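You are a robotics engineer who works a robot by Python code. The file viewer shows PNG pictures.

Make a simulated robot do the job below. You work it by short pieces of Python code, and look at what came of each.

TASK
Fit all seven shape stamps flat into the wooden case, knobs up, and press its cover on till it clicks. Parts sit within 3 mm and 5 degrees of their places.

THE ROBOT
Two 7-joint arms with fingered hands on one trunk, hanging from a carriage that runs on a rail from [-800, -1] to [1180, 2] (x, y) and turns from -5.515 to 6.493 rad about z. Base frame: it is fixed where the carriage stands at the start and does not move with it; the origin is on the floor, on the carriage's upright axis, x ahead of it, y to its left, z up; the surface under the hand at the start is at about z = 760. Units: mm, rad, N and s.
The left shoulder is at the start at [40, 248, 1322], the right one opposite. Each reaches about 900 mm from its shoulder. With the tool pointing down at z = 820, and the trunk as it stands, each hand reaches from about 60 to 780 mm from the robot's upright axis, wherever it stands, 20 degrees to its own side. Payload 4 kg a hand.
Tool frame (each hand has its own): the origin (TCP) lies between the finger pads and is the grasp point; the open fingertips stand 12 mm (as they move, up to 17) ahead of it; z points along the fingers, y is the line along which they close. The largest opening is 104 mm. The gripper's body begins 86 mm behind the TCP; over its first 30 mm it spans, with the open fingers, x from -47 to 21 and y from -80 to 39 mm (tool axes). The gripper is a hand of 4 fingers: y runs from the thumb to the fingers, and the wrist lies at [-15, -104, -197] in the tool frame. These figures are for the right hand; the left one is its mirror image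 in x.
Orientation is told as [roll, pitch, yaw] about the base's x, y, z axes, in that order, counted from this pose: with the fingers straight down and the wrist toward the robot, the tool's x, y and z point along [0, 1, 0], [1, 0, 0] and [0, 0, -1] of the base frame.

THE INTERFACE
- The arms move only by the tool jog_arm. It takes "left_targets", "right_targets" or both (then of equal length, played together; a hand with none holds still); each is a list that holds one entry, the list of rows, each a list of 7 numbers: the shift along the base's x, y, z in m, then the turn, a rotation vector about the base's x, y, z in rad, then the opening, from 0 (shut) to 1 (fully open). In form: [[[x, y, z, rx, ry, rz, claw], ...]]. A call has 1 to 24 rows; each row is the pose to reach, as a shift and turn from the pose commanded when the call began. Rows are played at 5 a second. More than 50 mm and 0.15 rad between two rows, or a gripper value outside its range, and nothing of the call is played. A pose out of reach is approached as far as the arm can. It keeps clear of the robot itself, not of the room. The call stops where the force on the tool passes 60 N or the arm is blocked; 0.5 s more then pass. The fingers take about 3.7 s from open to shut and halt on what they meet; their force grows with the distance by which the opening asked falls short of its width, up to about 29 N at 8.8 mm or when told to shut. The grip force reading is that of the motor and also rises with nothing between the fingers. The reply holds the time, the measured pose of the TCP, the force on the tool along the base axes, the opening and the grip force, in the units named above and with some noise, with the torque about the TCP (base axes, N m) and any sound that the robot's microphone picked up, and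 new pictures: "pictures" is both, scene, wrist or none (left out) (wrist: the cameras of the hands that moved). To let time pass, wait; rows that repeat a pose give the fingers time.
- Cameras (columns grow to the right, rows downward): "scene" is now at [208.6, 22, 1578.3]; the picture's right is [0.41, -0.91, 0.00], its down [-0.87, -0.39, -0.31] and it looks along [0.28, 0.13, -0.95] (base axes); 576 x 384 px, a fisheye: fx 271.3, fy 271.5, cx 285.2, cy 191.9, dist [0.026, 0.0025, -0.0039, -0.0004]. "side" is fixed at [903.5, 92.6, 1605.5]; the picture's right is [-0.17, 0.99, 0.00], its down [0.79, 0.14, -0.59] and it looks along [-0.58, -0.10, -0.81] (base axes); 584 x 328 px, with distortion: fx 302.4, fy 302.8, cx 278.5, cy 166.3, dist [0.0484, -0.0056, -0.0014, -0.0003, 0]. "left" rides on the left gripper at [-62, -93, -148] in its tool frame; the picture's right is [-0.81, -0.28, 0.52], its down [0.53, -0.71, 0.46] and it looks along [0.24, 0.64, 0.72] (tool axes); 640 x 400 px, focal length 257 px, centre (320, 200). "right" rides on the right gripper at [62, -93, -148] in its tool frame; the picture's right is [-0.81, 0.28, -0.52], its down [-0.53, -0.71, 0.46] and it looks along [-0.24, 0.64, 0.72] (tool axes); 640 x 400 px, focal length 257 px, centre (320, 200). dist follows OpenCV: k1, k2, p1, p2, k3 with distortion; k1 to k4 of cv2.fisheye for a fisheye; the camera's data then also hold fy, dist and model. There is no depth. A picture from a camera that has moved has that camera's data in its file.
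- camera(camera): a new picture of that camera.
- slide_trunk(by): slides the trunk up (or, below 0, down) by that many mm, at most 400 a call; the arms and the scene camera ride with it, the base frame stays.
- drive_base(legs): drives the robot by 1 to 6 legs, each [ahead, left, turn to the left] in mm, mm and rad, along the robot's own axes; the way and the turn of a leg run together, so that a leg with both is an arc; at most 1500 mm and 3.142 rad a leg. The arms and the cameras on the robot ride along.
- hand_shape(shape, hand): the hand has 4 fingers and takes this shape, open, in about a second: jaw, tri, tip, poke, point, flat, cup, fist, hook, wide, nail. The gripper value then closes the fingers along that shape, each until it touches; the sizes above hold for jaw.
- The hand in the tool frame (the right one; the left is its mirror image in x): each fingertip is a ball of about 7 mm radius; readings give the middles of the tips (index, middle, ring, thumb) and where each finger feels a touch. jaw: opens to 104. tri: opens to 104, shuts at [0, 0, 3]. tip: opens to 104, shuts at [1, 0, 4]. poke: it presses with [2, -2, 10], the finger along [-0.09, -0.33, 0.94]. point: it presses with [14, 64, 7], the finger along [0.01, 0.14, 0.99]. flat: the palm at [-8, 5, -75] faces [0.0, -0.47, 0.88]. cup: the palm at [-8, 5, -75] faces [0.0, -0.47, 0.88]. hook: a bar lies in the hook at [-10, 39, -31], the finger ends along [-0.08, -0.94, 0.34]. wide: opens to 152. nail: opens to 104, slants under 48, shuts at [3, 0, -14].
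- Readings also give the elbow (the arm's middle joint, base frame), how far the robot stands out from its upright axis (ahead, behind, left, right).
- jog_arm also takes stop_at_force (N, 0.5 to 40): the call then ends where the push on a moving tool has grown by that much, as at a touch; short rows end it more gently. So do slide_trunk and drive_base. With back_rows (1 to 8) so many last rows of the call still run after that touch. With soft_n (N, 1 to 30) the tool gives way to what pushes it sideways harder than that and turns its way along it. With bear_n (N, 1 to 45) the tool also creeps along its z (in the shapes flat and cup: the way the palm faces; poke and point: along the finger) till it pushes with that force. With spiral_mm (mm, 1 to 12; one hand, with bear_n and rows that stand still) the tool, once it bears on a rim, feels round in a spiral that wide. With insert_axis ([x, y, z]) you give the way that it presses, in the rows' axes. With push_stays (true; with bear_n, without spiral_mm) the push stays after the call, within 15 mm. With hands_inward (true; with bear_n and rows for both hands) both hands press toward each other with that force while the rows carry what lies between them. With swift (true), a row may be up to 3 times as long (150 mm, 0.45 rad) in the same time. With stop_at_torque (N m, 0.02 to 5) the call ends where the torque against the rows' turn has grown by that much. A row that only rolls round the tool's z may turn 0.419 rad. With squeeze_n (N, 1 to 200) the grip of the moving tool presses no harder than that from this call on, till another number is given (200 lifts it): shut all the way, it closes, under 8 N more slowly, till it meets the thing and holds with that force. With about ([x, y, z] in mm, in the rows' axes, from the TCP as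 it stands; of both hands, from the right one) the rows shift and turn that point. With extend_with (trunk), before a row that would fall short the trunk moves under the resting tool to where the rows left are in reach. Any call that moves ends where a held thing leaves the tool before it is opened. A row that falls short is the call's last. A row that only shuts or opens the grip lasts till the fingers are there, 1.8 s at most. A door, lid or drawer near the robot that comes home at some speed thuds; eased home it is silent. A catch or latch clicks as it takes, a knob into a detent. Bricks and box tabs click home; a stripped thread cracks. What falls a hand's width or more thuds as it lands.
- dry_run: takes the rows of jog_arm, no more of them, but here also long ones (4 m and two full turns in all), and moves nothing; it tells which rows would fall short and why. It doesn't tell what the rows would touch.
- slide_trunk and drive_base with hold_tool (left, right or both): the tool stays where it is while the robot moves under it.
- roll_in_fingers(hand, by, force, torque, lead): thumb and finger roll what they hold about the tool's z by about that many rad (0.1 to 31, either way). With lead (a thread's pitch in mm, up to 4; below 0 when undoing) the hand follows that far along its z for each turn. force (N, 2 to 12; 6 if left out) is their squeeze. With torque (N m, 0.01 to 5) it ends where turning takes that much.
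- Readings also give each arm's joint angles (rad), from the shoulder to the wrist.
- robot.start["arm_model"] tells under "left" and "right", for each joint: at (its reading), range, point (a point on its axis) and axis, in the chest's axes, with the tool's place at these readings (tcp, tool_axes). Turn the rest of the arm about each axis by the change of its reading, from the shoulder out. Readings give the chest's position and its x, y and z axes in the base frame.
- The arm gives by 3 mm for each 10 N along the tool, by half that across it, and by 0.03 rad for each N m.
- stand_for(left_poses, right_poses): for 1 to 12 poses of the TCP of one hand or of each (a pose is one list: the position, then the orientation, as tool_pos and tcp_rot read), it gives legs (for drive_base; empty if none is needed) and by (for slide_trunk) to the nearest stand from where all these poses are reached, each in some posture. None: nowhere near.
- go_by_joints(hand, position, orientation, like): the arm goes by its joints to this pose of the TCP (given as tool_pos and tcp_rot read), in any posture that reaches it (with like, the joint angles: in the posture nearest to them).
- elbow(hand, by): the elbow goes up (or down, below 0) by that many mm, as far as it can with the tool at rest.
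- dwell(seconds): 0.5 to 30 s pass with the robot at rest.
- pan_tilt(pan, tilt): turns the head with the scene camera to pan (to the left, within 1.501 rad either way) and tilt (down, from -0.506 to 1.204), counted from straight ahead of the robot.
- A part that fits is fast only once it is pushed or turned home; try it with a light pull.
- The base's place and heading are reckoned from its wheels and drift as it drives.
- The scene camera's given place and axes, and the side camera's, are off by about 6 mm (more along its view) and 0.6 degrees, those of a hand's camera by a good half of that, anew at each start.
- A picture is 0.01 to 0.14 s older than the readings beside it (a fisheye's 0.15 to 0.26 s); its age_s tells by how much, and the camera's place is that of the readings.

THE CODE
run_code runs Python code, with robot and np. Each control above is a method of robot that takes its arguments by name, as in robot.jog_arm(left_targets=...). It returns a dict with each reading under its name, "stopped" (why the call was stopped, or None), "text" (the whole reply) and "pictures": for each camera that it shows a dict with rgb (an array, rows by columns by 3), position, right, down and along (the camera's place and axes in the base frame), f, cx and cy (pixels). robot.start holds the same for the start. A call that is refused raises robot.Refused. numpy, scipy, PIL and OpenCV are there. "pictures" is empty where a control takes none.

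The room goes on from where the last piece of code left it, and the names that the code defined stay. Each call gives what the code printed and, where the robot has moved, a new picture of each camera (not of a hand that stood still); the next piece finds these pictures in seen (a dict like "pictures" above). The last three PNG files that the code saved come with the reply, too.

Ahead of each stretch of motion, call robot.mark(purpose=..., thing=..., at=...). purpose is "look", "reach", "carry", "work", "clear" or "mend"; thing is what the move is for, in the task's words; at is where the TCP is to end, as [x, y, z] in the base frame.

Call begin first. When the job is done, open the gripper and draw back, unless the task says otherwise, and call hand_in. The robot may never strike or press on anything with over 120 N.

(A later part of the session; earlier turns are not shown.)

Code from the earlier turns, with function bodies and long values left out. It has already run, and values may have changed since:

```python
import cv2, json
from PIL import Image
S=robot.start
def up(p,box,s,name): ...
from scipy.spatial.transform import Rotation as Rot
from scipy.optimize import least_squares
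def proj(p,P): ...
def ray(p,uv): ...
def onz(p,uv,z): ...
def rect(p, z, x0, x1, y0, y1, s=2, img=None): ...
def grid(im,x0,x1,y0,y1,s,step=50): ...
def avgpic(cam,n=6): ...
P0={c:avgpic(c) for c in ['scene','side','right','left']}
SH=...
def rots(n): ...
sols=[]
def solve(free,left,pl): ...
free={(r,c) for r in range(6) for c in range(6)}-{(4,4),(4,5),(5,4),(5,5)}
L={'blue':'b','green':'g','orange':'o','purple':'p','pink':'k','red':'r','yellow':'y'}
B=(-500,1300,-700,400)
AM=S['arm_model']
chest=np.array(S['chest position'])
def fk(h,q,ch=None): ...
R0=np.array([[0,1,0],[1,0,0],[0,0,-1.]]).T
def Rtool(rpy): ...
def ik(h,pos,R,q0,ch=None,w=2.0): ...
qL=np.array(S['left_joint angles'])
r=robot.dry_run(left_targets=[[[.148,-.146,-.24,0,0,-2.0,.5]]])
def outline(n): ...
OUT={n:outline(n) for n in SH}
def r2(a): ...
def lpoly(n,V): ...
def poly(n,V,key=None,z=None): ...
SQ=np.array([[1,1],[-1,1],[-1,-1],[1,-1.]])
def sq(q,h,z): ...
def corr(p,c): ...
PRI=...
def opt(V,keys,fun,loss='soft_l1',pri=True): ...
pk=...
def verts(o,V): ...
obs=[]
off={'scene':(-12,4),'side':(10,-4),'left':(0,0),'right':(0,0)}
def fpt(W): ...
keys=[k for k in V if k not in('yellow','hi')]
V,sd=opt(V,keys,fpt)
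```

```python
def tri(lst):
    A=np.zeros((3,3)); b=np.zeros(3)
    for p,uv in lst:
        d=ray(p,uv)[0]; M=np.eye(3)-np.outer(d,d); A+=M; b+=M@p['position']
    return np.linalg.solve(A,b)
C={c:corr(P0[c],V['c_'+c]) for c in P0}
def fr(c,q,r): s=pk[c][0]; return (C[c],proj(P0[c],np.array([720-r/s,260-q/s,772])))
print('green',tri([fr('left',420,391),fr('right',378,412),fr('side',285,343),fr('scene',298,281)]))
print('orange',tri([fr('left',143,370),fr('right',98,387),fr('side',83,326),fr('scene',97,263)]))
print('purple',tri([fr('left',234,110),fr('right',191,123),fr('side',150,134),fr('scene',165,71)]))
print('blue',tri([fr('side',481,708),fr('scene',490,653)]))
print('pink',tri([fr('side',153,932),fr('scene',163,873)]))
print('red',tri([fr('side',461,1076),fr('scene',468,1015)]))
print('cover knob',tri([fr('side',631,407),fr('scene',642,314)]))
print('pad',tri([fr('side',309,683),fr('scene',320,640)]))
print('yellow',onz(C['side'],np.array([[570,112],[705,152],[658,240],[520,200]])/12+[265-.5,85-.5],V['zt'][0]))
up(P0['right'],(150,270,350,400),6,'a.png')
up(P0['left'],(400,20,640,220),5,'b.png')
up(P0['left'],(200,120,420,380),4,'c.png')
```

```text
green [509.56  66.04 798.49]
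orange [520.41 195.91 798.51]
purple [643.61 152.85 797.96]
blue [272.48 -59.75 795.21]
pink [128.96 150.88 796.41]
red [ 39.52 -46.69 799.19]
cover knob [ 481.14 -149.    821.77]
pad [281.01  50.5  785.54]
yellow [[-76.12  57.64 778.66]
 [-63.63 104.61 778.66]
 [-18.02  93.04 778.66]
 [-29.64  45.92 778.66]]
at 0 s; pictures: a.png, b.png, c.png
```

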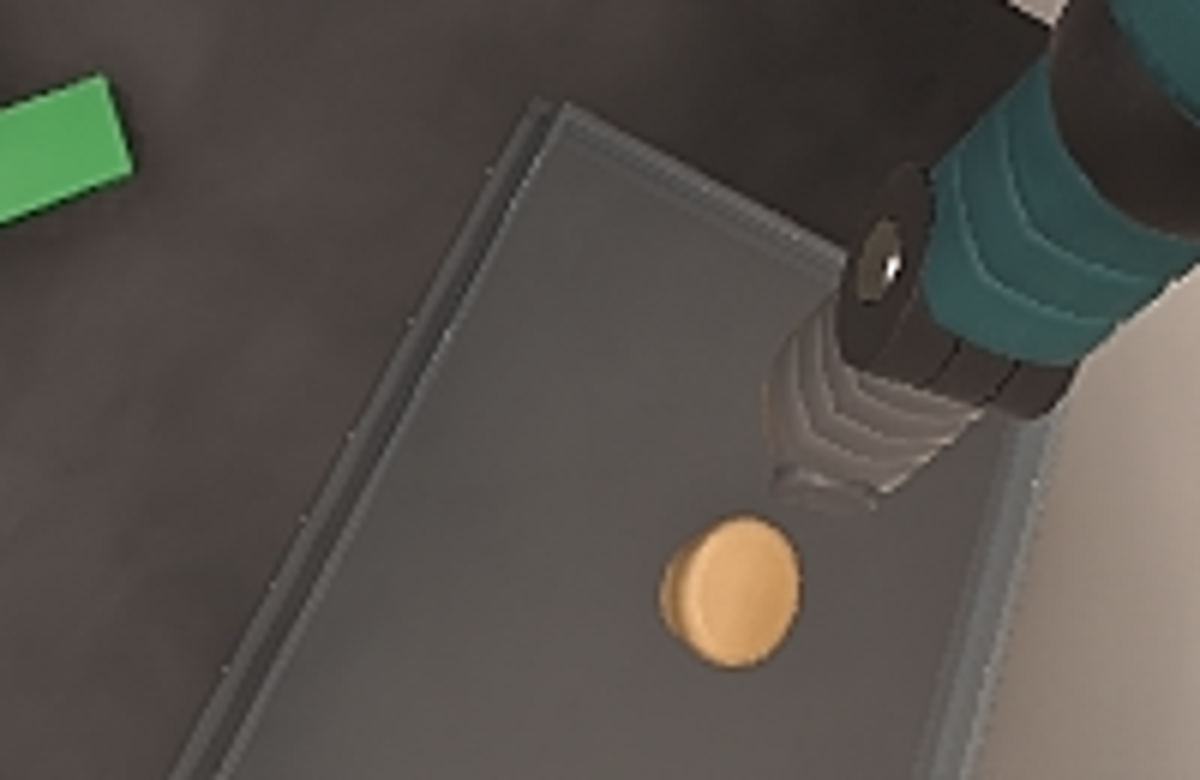

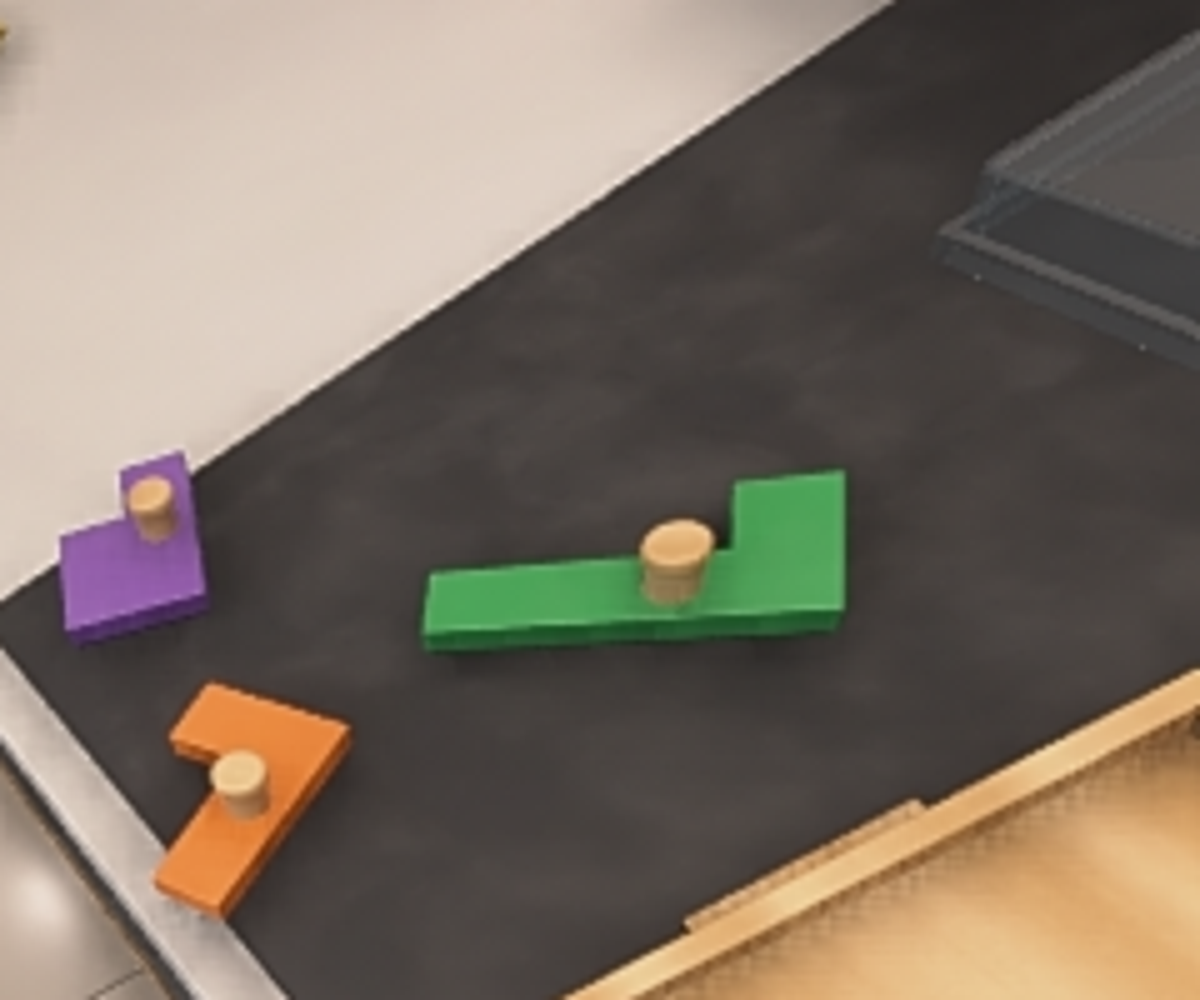

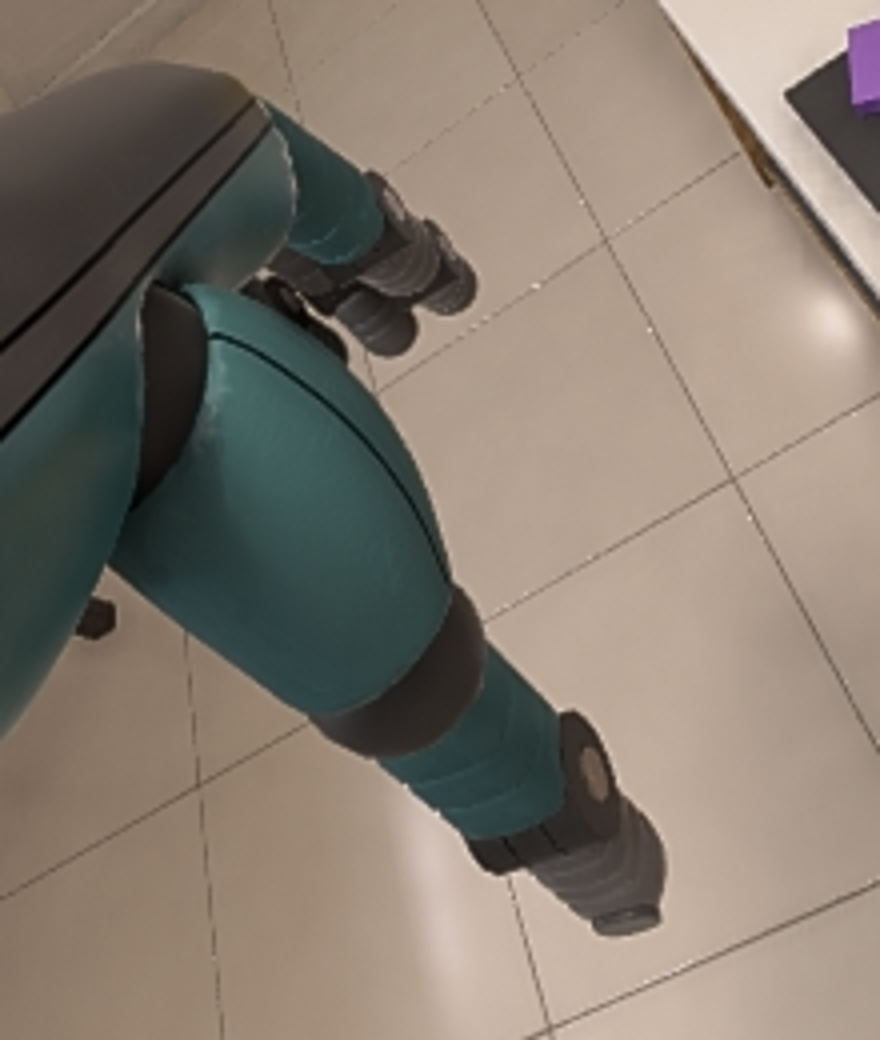

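```python
from scipy.interpolate import CubicSpline, BSpline
V['yellow']=np.array([-46.8,75.3,-14.])
CMD={h:dict(p=np.array(S[h+'_tool_pos'],float),R=Rtool([0,0,0]),g=1.0) for h in('left','right')}
LOG=[]
def show(r,h='left'):
    print('stop:',r['stopped'],'| t',r.get('time_s'),'| pos',r[h+'_tool_pos'],'rot',r[h+'_tcp_rot'],'F',r[h+'_wrist_force'],'T',r[h+'_wrist_torque'],'open',r[h+'_opening'],'gf',r[h+'_gripper_force'])
    print('  tips',r[h+'_fingertips'],'q',r[h+'_joint angles'],'elbow',r[h+'_elbow'],'chest',r['chest position'])
    ex={k:v for k,v in r.items() if k not in S}
    if ex: print('  ',ex)
def mkrows(h,pts,rv=(0,0,0),g=None,n=None,vmax=42,wmax=.145,rspan=(0,1),ease=.2):
    c=CMD[h]; P=np.array([c['p']]+[np.asarray(p,float) for p in pts]); k=min(2,len(P)-1)
    t=np.r_[[0]*k,np.linspace(0,1,len(P)-k+1),[1]*k]; u=np.linspace(0,1,400); Q=BSpline(t,P,k)(u)
    s=np.r_[0,np.cumsum(np.linalg.norm(np.diff(Q,axis=0),axis=1)+1e-9)]; s/=s[-1]
    g=c['g'] if g is None else g; rv=np.asarray(rv,float)
    def prof(m,e):
        x=(np.arange(m)+.5)/m; v=np.minimum(1,np.minimum(x,1-x)/max(e,1e-6)); return np.cumsum(v)/v.sum()
    for m in range(n or 1,25):
        a=prof(m,ease); pos=np.stack([np.interp(a,s,Q[:,i]) for i in range(3)],1)-c['p']
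        i0=int(round(rspan[0]*m)); i1=max(i0+1,int(round(rspan[1]*m))); b=np.r_[np.zeros(i0),prof(i1-i0,min(ease,.1)),np.ones(m-i1)]
        dp=np.linalg.norm(np.diff(np.r_[[[0,0,0]],pos],axis=0),axis=1).max(); dw=np.diff(np.r_[0,b]).max()*np.linalg.norm(rv)
        if dp<=vmax and dw<=wmax: break
    assert dp<=49.9 and dw<=.1499,(dp,dw)
    return [[*map(float,pos[i]/1000),*map(float,rv*b[i]),float(g)] for i in range(m)]
def move(h,pts,rv=(0,0,0),g=None,n=None,vmax=42,rspan=(0,1),ease=.2,dry=False,check=True,**kw):
    rows=mkrows(h,pts,rv,g,n,vmax,rspan=rspan,ease=ease)
    if check or dry:
        d=robot.dry_run(**{h+'_targets':[rows]})
        if dry or 'every row is in reach' not in d['text']:
            print(len(rows),d['text']); assert dry; return
    r=robot.jog_arm(**{h+'_targets':[rows]},**kw); LOG.append(r); c=CMD[h]
    c['g']=rows[-1][6]
    if r['stopped']: c['p']=np.array(r[h+'_tool_pos'],float); c['R']=Rtool(r[h+'_tcp_rot'])
    else: c['p']=c['p']+np.array(rows[-1][:3])*1000; c['R']=Rot.from_rotvec(rv).as_matrix()@c['R']
    show(r,h); return r
def yaw(d): return (0,0,np.radians(d))
robot.mark(purpose='reach',thing='purple stamp',at=[644,152,792])
r=robot.hand_shape(shape='tri',hand='left'); show(r)
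r=move('left',[(560,200,930),(615,160,875)],yaw(25),g=.4)
```

```text
stop: None | t 0.9 | pos [374.0, 341.4, 1030.6] rot [0.0, 0.0, 0.001] F [0.5, -1.5, 0.3] T [-0.01, -0.02, 0.0] open 102.0 gf 0.0
  tips [[-8.7, 58.4, 2.9], [9.7, 58.8, 4.4], [25.3, -7.2, -51.9], [0.4, -58.7, 1.9]] q [-0.531, 0.866, 0.377, 2.506, 0.684, -1.325, 0.506] elbow [-37.0, 504.0, 1130.3] chest [0.3, -0.4, 1321.6]
stop: None | t 3.6 | pos [615.4, 161.2, 874.7] rot [0.001, -0.001, 0.437] F [-0.3, -0.1, -1.0] T [0.0, -0.02, -0.02] open 42.0 gf 0.1
  tips [[-8.1, 26.5, 4.3], [9.0, 28.2, 4.4], [24.7, -7.0, -55.0], [0.3, -29.9, 3.0]] q [0.473, 0.229, -0.604, 1.445, -0.098, -1.363, 1.009] elbow [205.9, 302.5, 1048.8] chest [0.1, -0.4, 1321.6]
   {"left joints allow a turn about the tool's z of": [2.269, -1.396]}
at 4 s; pictures: scene, left, side
```

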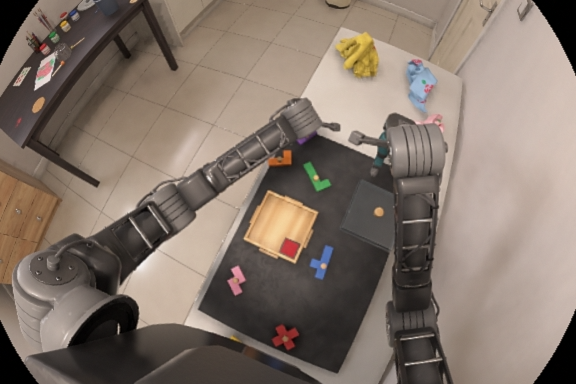

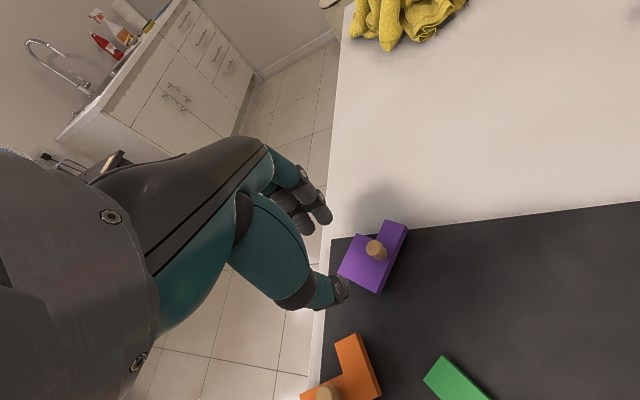

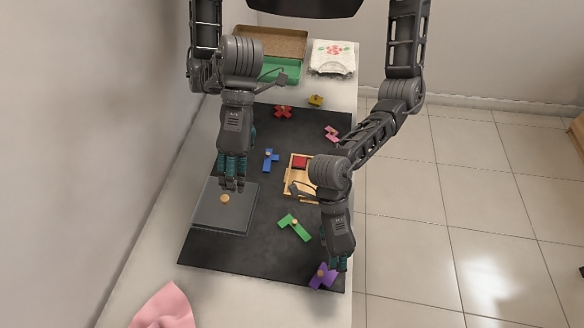

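```python
from scipy.ndimage import map_coordinates, gaussian_filter1d
def camM(p): u,_,vt=np.linalg.svd(np.array([p['right'],p['down'],p['along']]).T); return u@vt
def getp(cam,n=4): return avgpic(cam,n)
pL=getp('left')
rs=[robot.camera(camera='left') for i in range(12)]
print(list(rs[0].keys()))
r=LOG[-1]
HE={}
for h,p,rr in [('left',P0['left'],S),('left',pL,r),('right',P0['right'],S)]:
    Rt=Rtool(rr[h+'_tcp_rot']); t=Rt.T@(p['position']-np.array(rr[h+'_tool_pos'])); M=Rt.T@camM(p); print(h,t,np.degrees(Rot.from_matrix(M).as_rotvec())); HE.setdefault(h,[]).append((t,M))
HE={h:(np.mean([a for a,b in v],0),Rot.from_matrix([b for a,b in v]).mean().as_matrix()) for h,v in HE.items()}
def toolof(p,h='left'):
    Rt=camM(p)@HE[h][1].T; return p['position']-Rt@HE[h][0],Rt
KN={n:np.zeros(2) for n in SH}; KN['pink']=np.array([.5,0]); KN['yellow']=np.array([-.5,-.5])
V.update(kh=np.array([20.]),kr=np.array([8.]),th=np.array([14.]),zi=np.array([782.]))
ANG=np.linspace(0,2*np.pi,20,endpoint=False); CIR=np.c_[np.cos(ANG),np.sin(ANG)]
def pose(o,V,vw):
    # frame: origin at knob axis on the top face
    n=o.split('_')[0]; q=V[o]
    if '_h' in o:
        tp,Rt=vw['tool']; Rw=Rt@R0.T
        return tp+Rw@q[:3], Rw@Rot.from_rotvec(np.radians([q[3],q[4],0])).as_matrix()@Rot.from_euler('z',q[5],degrees=True).as_matrix()
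    R=np.eye(3); R[:2,:2]=r2(q[2])
    return np.array([q[0],q[1],V['zi'][0] if '_in' in o else V['zt'][0]]),R
for n in('pink','yellow'):
    if n=='pink': V[n][:2]+=r2(V[n][2])@KN[n]*25
def lp3(n,V,z=0): P=lpoly(n,V)-KN[n]*V['pitch'][0]; return np.c_[P,np.full(len(P),z)]
def loops(o,V,vw):
    if o=='mat': return [sq(V['mat'],V['math'],V['z0'][0])]
    if o.startswith('case'): return [sq(V[o],V['ho'][0],V['zr'][0]),sq(V[o],V['hi'][0],V['zr'][0])[::-1]]
    n=o.split('_')[0]; t,R=pose(o,V,vw)
    return [lp3(n,V)@R.T+t, np.c_[CIR*V['kr'][0],np.full(len(CIR),V['kh'][0])]@R.T+t]
def segs(o,V,vw):
    Ls=loops(o,V,vw); return np.concatenate(Ls),np.concatenate([np.roll(l,-1,0) for l in Ls])
def fillp(m,uv):
    if np.abs(uv).max()<5000: cv2.fillPoly(m,[np.round(uv*8).astype(np.int32)],1,shift=3)
def hull(uv): return cv2.convexHull(uv.astype(np.float32)).reshape(-1,2)
def knobmask(m,o,V,vw,c):
    t,R=pose(o,V,vw); fillp(m,hull(proj(c,np.r_[np.c_[CIR*8.3,np.zeros(20)],np.c_[CIR*8.3,np.full(20,V['kh'][0])]]@R.T+t)))
def bodymask(m,o,V,vw,c):
    n=o.split('_')[0]; t,R=pose(o,V,vw); a=proj(c,lp3(n,V)@R.T+t); b=proj(c,lp3(n,V,-V['th'][0]-1)@R.T+t); fillp(m,a)
    for i in range(len(a)): fillp(m,np.array([a[i-1],a[i],b[i],b[i-1]]))
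def handmask(vw):
    m=np.zeros(vw['pic']['rgb'].shape[:2],np.uint8)
    if vw['cam'] not in('left','right'): return m
    fillp(m,np.array([(0,140),(90,175),(250,128),(285,150),(312,170),(318,200),(300,250),(235,290),(165,340),(160,400),(0,400)],float))
    op=vw.get('op',15)
    if op>80: P=[[(225,190),(290,205),(325,275),(360,305),(372,350),(345,360),(310,335),(230,275)],[(280,160),(325,185),(305,215),(270,200)]]
    elif op>32: P=[[(225,190),(300,225),(315,268),(352,272),(354,302),(318,315),(280,315),(228,270)],[(290,160),(338,212),(330,230),(305,242),(270,200)]]
    else: P=HANDSHUT
    for q in P: fillp(m,np.array(q,float))
    return m if vw['cam']=='left' else m[:,::-1].copy()
HANDSHUT=[[(225,190),(300,170),(340,225),(338,290),(300,305),(265,305),(225,270)]]
def match(vw,V,w=3.,step=3.,thr=5):
    c=corr(vw['pic'],V['c_'+vw['cam']]); im=vw['pic']['rgb'].astype(float); H,W_=im.shape[:2]; hm=handmask(vw); out=[]
    pcs=[o for o in vw['objs']+vw.get('occ',[]) if o.split('_')[0] in SH and (pose(o,V,vw)[0]-c['position'])@c['along']>40]
    for o in vw['objs']:
        A,Bb=segs(o,V,vw); nl=len(loops(o,V,vw)[0]); isp=o.split('_')[0] in SH
        m=hm.copy()
        for q in pcs:
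            if q!=o and '_h' not in o:
                knobmask(m,q,V,vw,c)
                if '_h' in q or o=='mat': bodymask(m,q,V,vw,c)
        m2=m.copy()
        if o in pcs: knobmask(m2,o,V,vw,c)
        m=cv2.dilate(m,np.ones((5,5),np.uint8)); m2=cv2.dilate(m2,np.ones((5,5),np.uint8))
        I=[];F=[]
        for i in range(len(A)):
            l=np.linalg.norm(Bb[i]-A[i])
            if isp and i>=nl: f=[.5] if vw['cam'] in('left','right') else []
            else: f=np.linspace(2.5,l-2.5,max(2,int(l/(step*(4 if o=='mat' else 1.5 if not isp else 1)*(1 if vw['cam'] in('left','right') else 1.5)))))/l
            I+=[i]*len(f); F+=list(f)
        I=np.array(I);F=np.array(F)[:,None]; P=A[I]*(1-F)+Bb[I]*F; T=Bb[I]-A[I]; T/=np.linalg.norm(T,axis=1,keepdims=True)
        uv=proj(c,P); t=proj(c,P+T*.1)-uv; t/=np.linalg.norm(t,axis=1,keepdims=True); nn=np.c_[-t[:,1],t[:,0]]
        ok=((P-c['position'])@c['along']>40)&(uv[:,0]>4)&(uv[:,0]<W_-5)&(uv[:,1]>4)&(uv[:,1]<H-5)
        ui=np.clip(np.round(uv).astype(int),0,[W_-1,H-1]); ok&=np.where(I>=nl,m[ui[:,1],ui[:,0]],m2[ui[:,1],ui[:,0]])==0
        side=((proj(c,P-[0,0,12])-uv)*nn).sum(1)
        if o!='mat': ok&=~((side>.3)&(side<2.5))
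        if isp: ok&=~((I>=nl)&(side>.3))
        if not ok.any(): continue
        I,F,uv,nn,t=I[ok],F[ok],uv[ok],nn[ok],t[ok]
        s=np.arange(-w-2,w+2.01,.25); pr=0
        for dt in(-1,0,1):
            X=uv[:,None]+s[None,:,None]*nn[:,None]+dt*t[:,None]
            pr=pr+np.stack([map_coordinates(im[...,k],[X[...,1],X[...,0]],order=1,mode='nearest') for k in range(3)],-1)/3
        G=np.linalg.norm(gaussian_filter1d(pr,2,axis=1,order=1),axis=2)*4
        Gw=G*np.exp(-.5*(s/w)**2); pkm=np.zeros_like(G,bool); pkm[:,1:-1]=(G[:,1:-1]>=G[:,:-2])&(G[:,1:-1]>G[:,2:]); Gw[~pkm]=0; Gw[:,np.abs(s)>w]=0
        j=np.clip(Gw.argmax(1),1,len(s)-2); k=np.arange(len(j)); g0,g1,g2=G[k,j-1],G[k,j],G[k,j+1]
        d=s[j]+.25*.5*(g0-g2)/np.minimum(g0-2*g1+g2,-1e-9); ok=Gw.max(1)>thr
        out.append((o,I[ok],F[ok],(uv+d[:,None]*nn)[ok],nn[ok]))
    vw['m']=out
def vres(vw,W):
    c=corr(vw['pic'],W['c_'+vw['cam']]); R=[np.zeros(0)]
    for o,I,F,uv,nn in vw['m']:
        A,Bb=segs(o,W,vw); R.append(((proj(c,A[I]*(1-F)+Bb[I]*F)-uv)*nn).sum(1))
    return np.concatenate(R)
def fit(views,keys,ws=(3,1.5),pr=True):
    global V
    for w in ws:
        for vw in views: match(vw,V,w)
        V,sd=opt(V,keys,lambda W:np.concatenate([vres(vw,W)/.35 for vw in views]))
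    if pr:
        for k in keys: print(k,V[k],'+-',sd[k])
        print('n,med',[(len(r),round(float(np.median(np.abs(r))),2)) for r in [vres(vw,V) for vw in views]])
def draw(vw,box=None,s=4,name='a.png',extra=[],dots=True):
    c=corr(vw['pic'],V['c_'+vw['cam']]); im=vw['pic']['rgb']; box=box or (0,0,im.shape[1],im.shape[0])
    im=cv2.resize(im[box[1]:box[3],box[0]:box[2]],None,fx=s,fy=s,interpolation=cv2.INTER_CUBIC); T=lambda uv:np.round(((uv-box[:2]+.5)*s-.5)*8).astype(np.int32)
    for l,col in [(l,(0,255,255)) for o in vw['objs'] for l in loops(o,V,vw)]+[(l,(255,255,0)) for l in extra]:
        for a,b in zip(l,np.roll(l,-1,0)):
            P=np.linspace(a,b,12); P=P[(P-c['position'])@c['along']>30]
            if len(P)>1: cv2.polylines(im,[T(proj(c,P))],False,col,1,cv2.LINE_AA,shift=3)
    if dots:
        for o,I,F,uv,nn in vw.get('m',[]):
            for u in T(uv): cv2.circle(im,tuple(map(int,u)),12,(255,0,0),-1,shift=3)
    if name: Image.fromarray(im).save(name)
    return im
def view(cam,objs,op=15,pic=None,occ=[]):
    p=pic or getp(cam); vw=dict(cam=cam,pic=p,objs=list(objs),op=op,occ=list(occ))
    if cam in HE: vw['tool']=toolof(p,cam)
    return vw
V['hi']=np.array([76.5])
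al=['mat','case','green','orange','purple']
VW=[view('scene',al+['blue','pink','red'],pic=P0['scene']),view('side',['case','green','orange','purple','blue','pink','red','yellow','mat'],pic=P0['side']),view('left',al,104,P0['left']),view('right',al,104,P0['right']),view('left',['mat','green','orange','purple'],42,pL)]
GK=['pitch','gap','zt','zr','z0','ho','hi','kh','kr','case','mat','math','c_scene','c_side','c_left','c_right']+list(SH)
fit(VW,GK,(3,2,1.5))
draw(VW[-1],(270,180,520,400),5); draw(VW[2],(380,80,640,400),4,'b.png')
```

```text
['stopped', 'text', 'taken', 'pictures']
left [ -62.01  -91.86 -148.3 ] [ -33.41  -48.21 -142.38]
left [ -62.26  -92.14 -148.85] [ -33.19  -48.21 -142.61]
right [  62.69  -92.49 -150.41] [-33.5   48.28 142.55]
pitch [25.08] +- [0.05]
gap [0.56] +- [0.04]
zt [781.04] +- [2.]
zr [787.58] +- [1.99]
z0 [764.45] +- [2.]
ho [83.71] +- [0.19]
hi [76.15] +- [0.18]
kh [19.7] +- [0.26]
kr [7.69] +- [0.1]
case [329.52 100.09   0.06] +- [1.7  1.67 0.12]
mat [329.5  -10.82   0.07] +- [1.88 1.86 0.11]
math [341.52 231.32] +- [0.72 0.48]
c_scene [-1.52  4.87 -1.63 -0.4  -0.54 -0.35] +- [2.41 2.06 2.54 0.1  0.12 0.12]
c_side [-4.88  1.71  3.03  0.07 -0.08 -0.03] +- [1.89 2.08 1.96 0.07 0.11 0.1 ]
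c_left [ 0.62 -0.23 -4.32  0.2  -0.44  0.14] +- [1.66 1.58 1.85 0.07 0.07 0.09]
c_right [-2.27  2.54  1.84  0.12  0.09 -0.26] +- [1.81 1.71 1.99 0.1  0.1  0.1 ]
blue [270.74 -61.08   4.56] +- [2.01 1.99 0.37]
green [507.48  64.83 -40.86] +- [1.55 1.54 0.14]
orange [517.88 193.97  26.06] +- [1.37 1.35 0.15]
purple [640.79 151.19 -25.85] +- [1.32 1.29 0.17]
pink [126.1  149.06 -36.52] +- [1.97 1.91 0.59]
red [ 35.82 -49.35 -37.26] +- [2.35 2.28 0.53]
yellow [-47.8   73.25 -11.71] +- [2.89 2.34 2.28]
n,med [(406, 0.11), (361, 0.1), (399, 0.11), (276, 0.07), (159, 0.08)]
at 4 s; pictures: a.png, b.png
```

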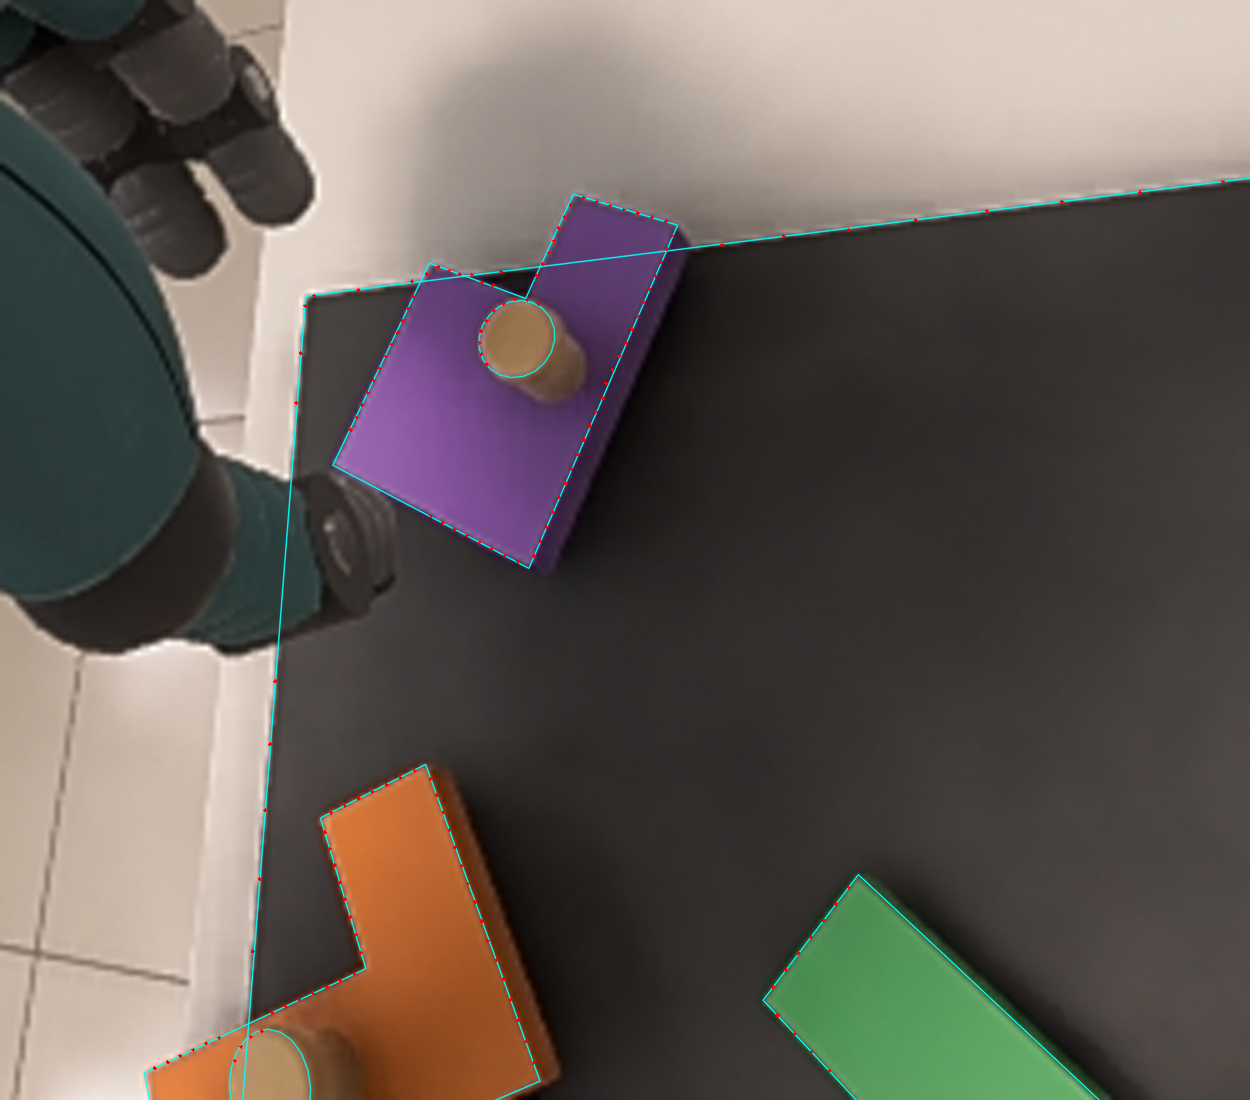

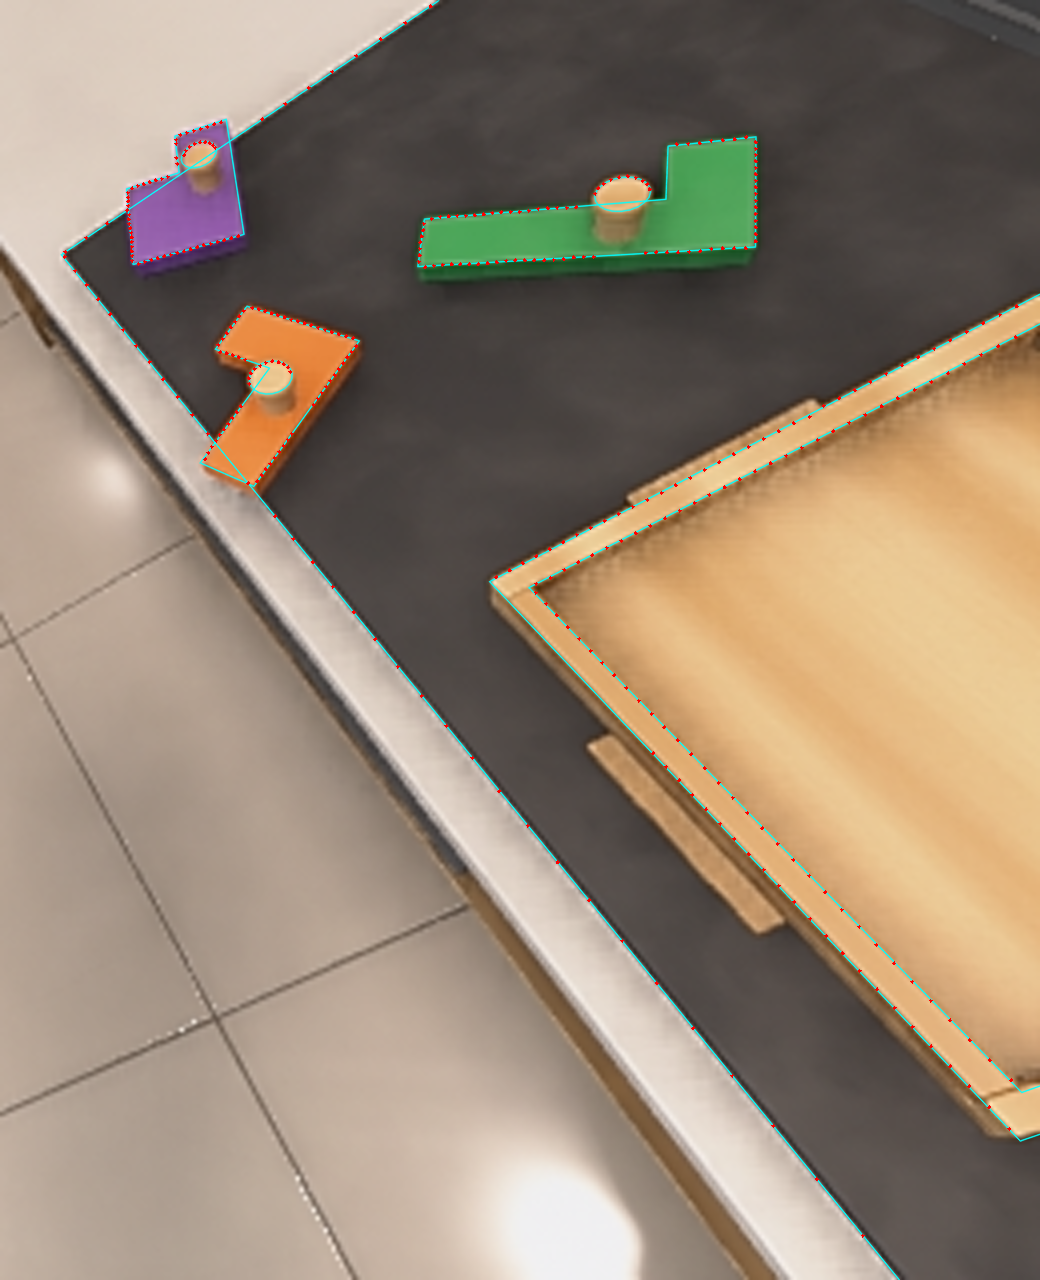

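```python
def tipcirc(vw,tips,c=None):
    tp,Rt=vw['tool']; c=c or corr(vw['pic'],V['c_'+vw['cam']]); out=[]
    for t in tips:
        P=tp+Rt@np.array(t); d=P-c['position']; d/=np.linalg.norm(d); a=np.cross(d,[0,0,1]); a/=np.linalg.norm(a); b=np.cross(d,a)
        out.append(P+7*(CIR[:,:1]*a+CIR[:,1:]*b))
    return out
a=draw(VW[4],(270,170,370,320),7,None,tipcirc(VW[4],LOG[-1]['left_fingertips']))
b=draw(VW[2],(280,160,380,370),5,None,tipcirc(VW[2],S['left_fingertips']))
c=draw(VW[3],(260,160,360,370),5,None,tipcirc(VW[3],S['right_fingertips']))
Image.fromarray(np.hstack([a,b,c])).save('a.png')
print(LOG[-1]['text']); print(rs[0]['text'])
```

```text
time_s: 3.6
left_tool_pos: [615.4, 161.2, 874.7]
left_tcp_rot: [0.001, -0.001, 0.437]
left_wrist_force: [-0.3, -0.1, -1.0]
left_wrist_torque: [0.0, -0.02, -0.02]
left_opening: 42.0
left_gripper_force: 0.1
left_shape: tri
left_fingertips: [[-8.1, 26.5, 4.3], [9.0, 28.2, 4.4], [24.7, -7.0, -55.0], [0.3, -29.9, 3.0]]
left_joint angles: [0.473, 0.229, -0.604, 1.445, -0.098, -1.363, 1.009]
left_elbow: [205.9, 302.5, 1048.8]
right_tool_pos: [527.1, -55.1, 1066.7]
right_tcp_rot: [0.0, 0.001, 0.001]
right_wrist_force: [1.0, -0.5, 0.3]
right_wrist_torque: [-0.01, -0.02, 0.01]
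right_opening: 103.8
right_gripper_force: 0.0
right_shape: jaw
right_fingertips: [[5.1, 57.4, 3.3], [-10.1, 59.1, 3.8], [-27.7, 58.3, -0.2], [-0.1, -58.8, 2.8]]
right_joint angles: [0.473, 0.044, -0.539, 1.967, -0.052, -1.798, 0.525]
right_elbow: [211.7, -246.2, 1046.0]
left joints allow a turn about the tool's z of: [2.269, -1.396]
trunk travel left (down, up): [-444.0, 319.0]
robot x, y, heading: [-2.4, 3.1, 0.002]
stands out: [673.0, 94.0, 382.0, 318.0]
chest position: [0.1, -0.4, 1321.6]
chest axes: [[1.0, 0.0, -0.0002], [0.0, 1.0, 0.0], [0.0002, 0.0, 1.0]]
head pan, tilt: [0.426, 1.257]
taken
at 4 s; pictures: a.png
```

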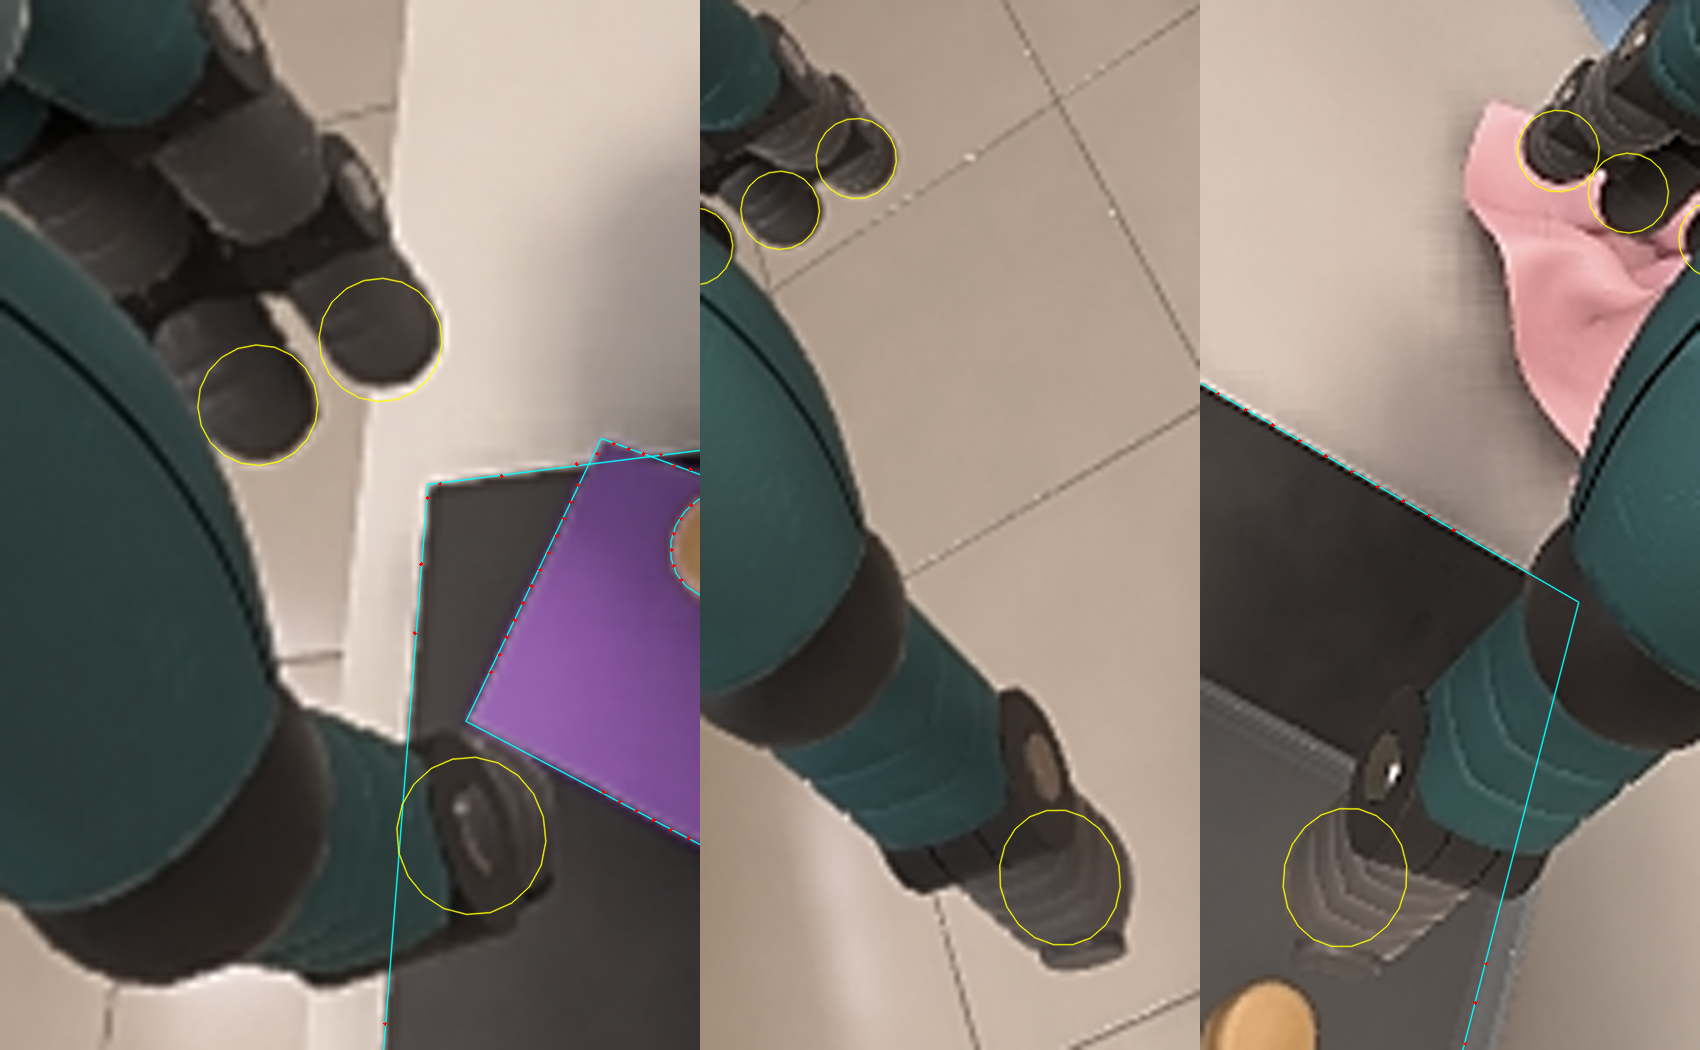

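```python
HEL=[]
def hechk(vw,r=None,h='left'):
    r=r or LOG[-1]; p=vw['pic']; Rt=Rtool(r[h+'_tcp_rot']); vw['read']=(np.array(r[h+'_tool_pos']),Rt); vw['r']=r
    print('he',Rt.T@(p['position']-np.array(r[h+'_tool_pos'])),np.degrees(Rot.from_matrix(Rt.T@camM(p)@HE[h][1].T).as_rotvec()))
r=move('left',[(641.3,151.3,835),(641.3,151.3,796.5)],g=.33,vmax=22,ease=.35)
vw=view('left',['mat','purple'],35); hechk(vw); VW.append(vw)
fit(VW,GK,(3,1.5))
draw(vw,(270,180,420,330),7,extra=tipcirc(vw,r['left_fingertips']))
```

```text
stop: None | t 5.2 | pos [641.4, 152.1, 798.0] rot [0.002, 0.002, 0.434] F [-1.4, 0.2, -0.1] T [-0.01, 0.02, 0.0] open 33.3 gf 0.1
  tips [[-7.6, 24.1, 4.5], [8.4, 23.8, 4.1], [24.7, -7.0, -55.0], [-0.1, -24.6, 3.0]] q [0.538, 0.126, -0.632, 1.08, -0.157, -1.117, 1.068] elbow [227.0, 272.3, 1055.4] chest [0.3, -0.4, 1321.6]
   {"left joints allow a turn about the tool's z of": [1.745, -0.873]}
he [ -63.18  -91.88 -147.64] [-0.17  0.04  0.06]
pitch [25.07] +- [0.05]
gap [0.57] +- [0.04]
zt [781.46] +- [1.99]
zr [787.81] +- [1.99]
z0 [765.17] +- [2.]
ho [83.66] +- [0.18]
hi [76.11] +- [0.17]
kh [19.66] +- [0.26]
kr [7.67] +- [0.1]
case [331.84  99.01   0.11] +- [1.61 1.64 0.12]
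mat [332.11 -11.82   0.1 ] +- [1.79 1.83 0.11]
math [341.34 231.12] +- [0.68 0.46]
c_scene [-0.35  3.76 -1.07 -0.36 -0.49 -0.4 ] +- [2.41 2.02 2.49 0.1  0.12 0.12]
c_side [-5.74  3.31  1.94  0.07 -0.12 -0.06] +- [1.86 2.04 1.96 0.07 0.11 0.1 ]
c_left [ 2.   -1.34 -3.4   0.31 -0.58  0.05] +- [1.63 1.55 1.82 0.07 0.07 0.08]
c_right [-1.62  1.7   2.86  0.22  0.19 -0.32] +- [1.8  1.67 1.96 0.1  0.1  0.1 ]
blue [273.18 -62.09   4.59] +- [1.92 1.96 0.37]
green [509.76  63.97 -40.84] +- [1.49 1.51 0.14]
orange [520.   192.87  26.08] +- [1.3  1.32 0.15]
purple [642.8  150.34 -25.8 ] +- [1.26 1.26 0.16]
pink [128.54 147.8  -36.48] +- [1.87 1.89 0.59]
red [ 38.45 -50.48 -37.25] +- [2.23 2.25 0.53]
yellow [-45.2   71.9  -11.66] +- [2.79 2.32 2.28]
n,med [(406, 0.12), (362, 0.1), (398, 0.1), (276, 0.08), (157, 0.13), (18, 0.87)]
at 5 s; pictures: scene, left, side, a.png
```

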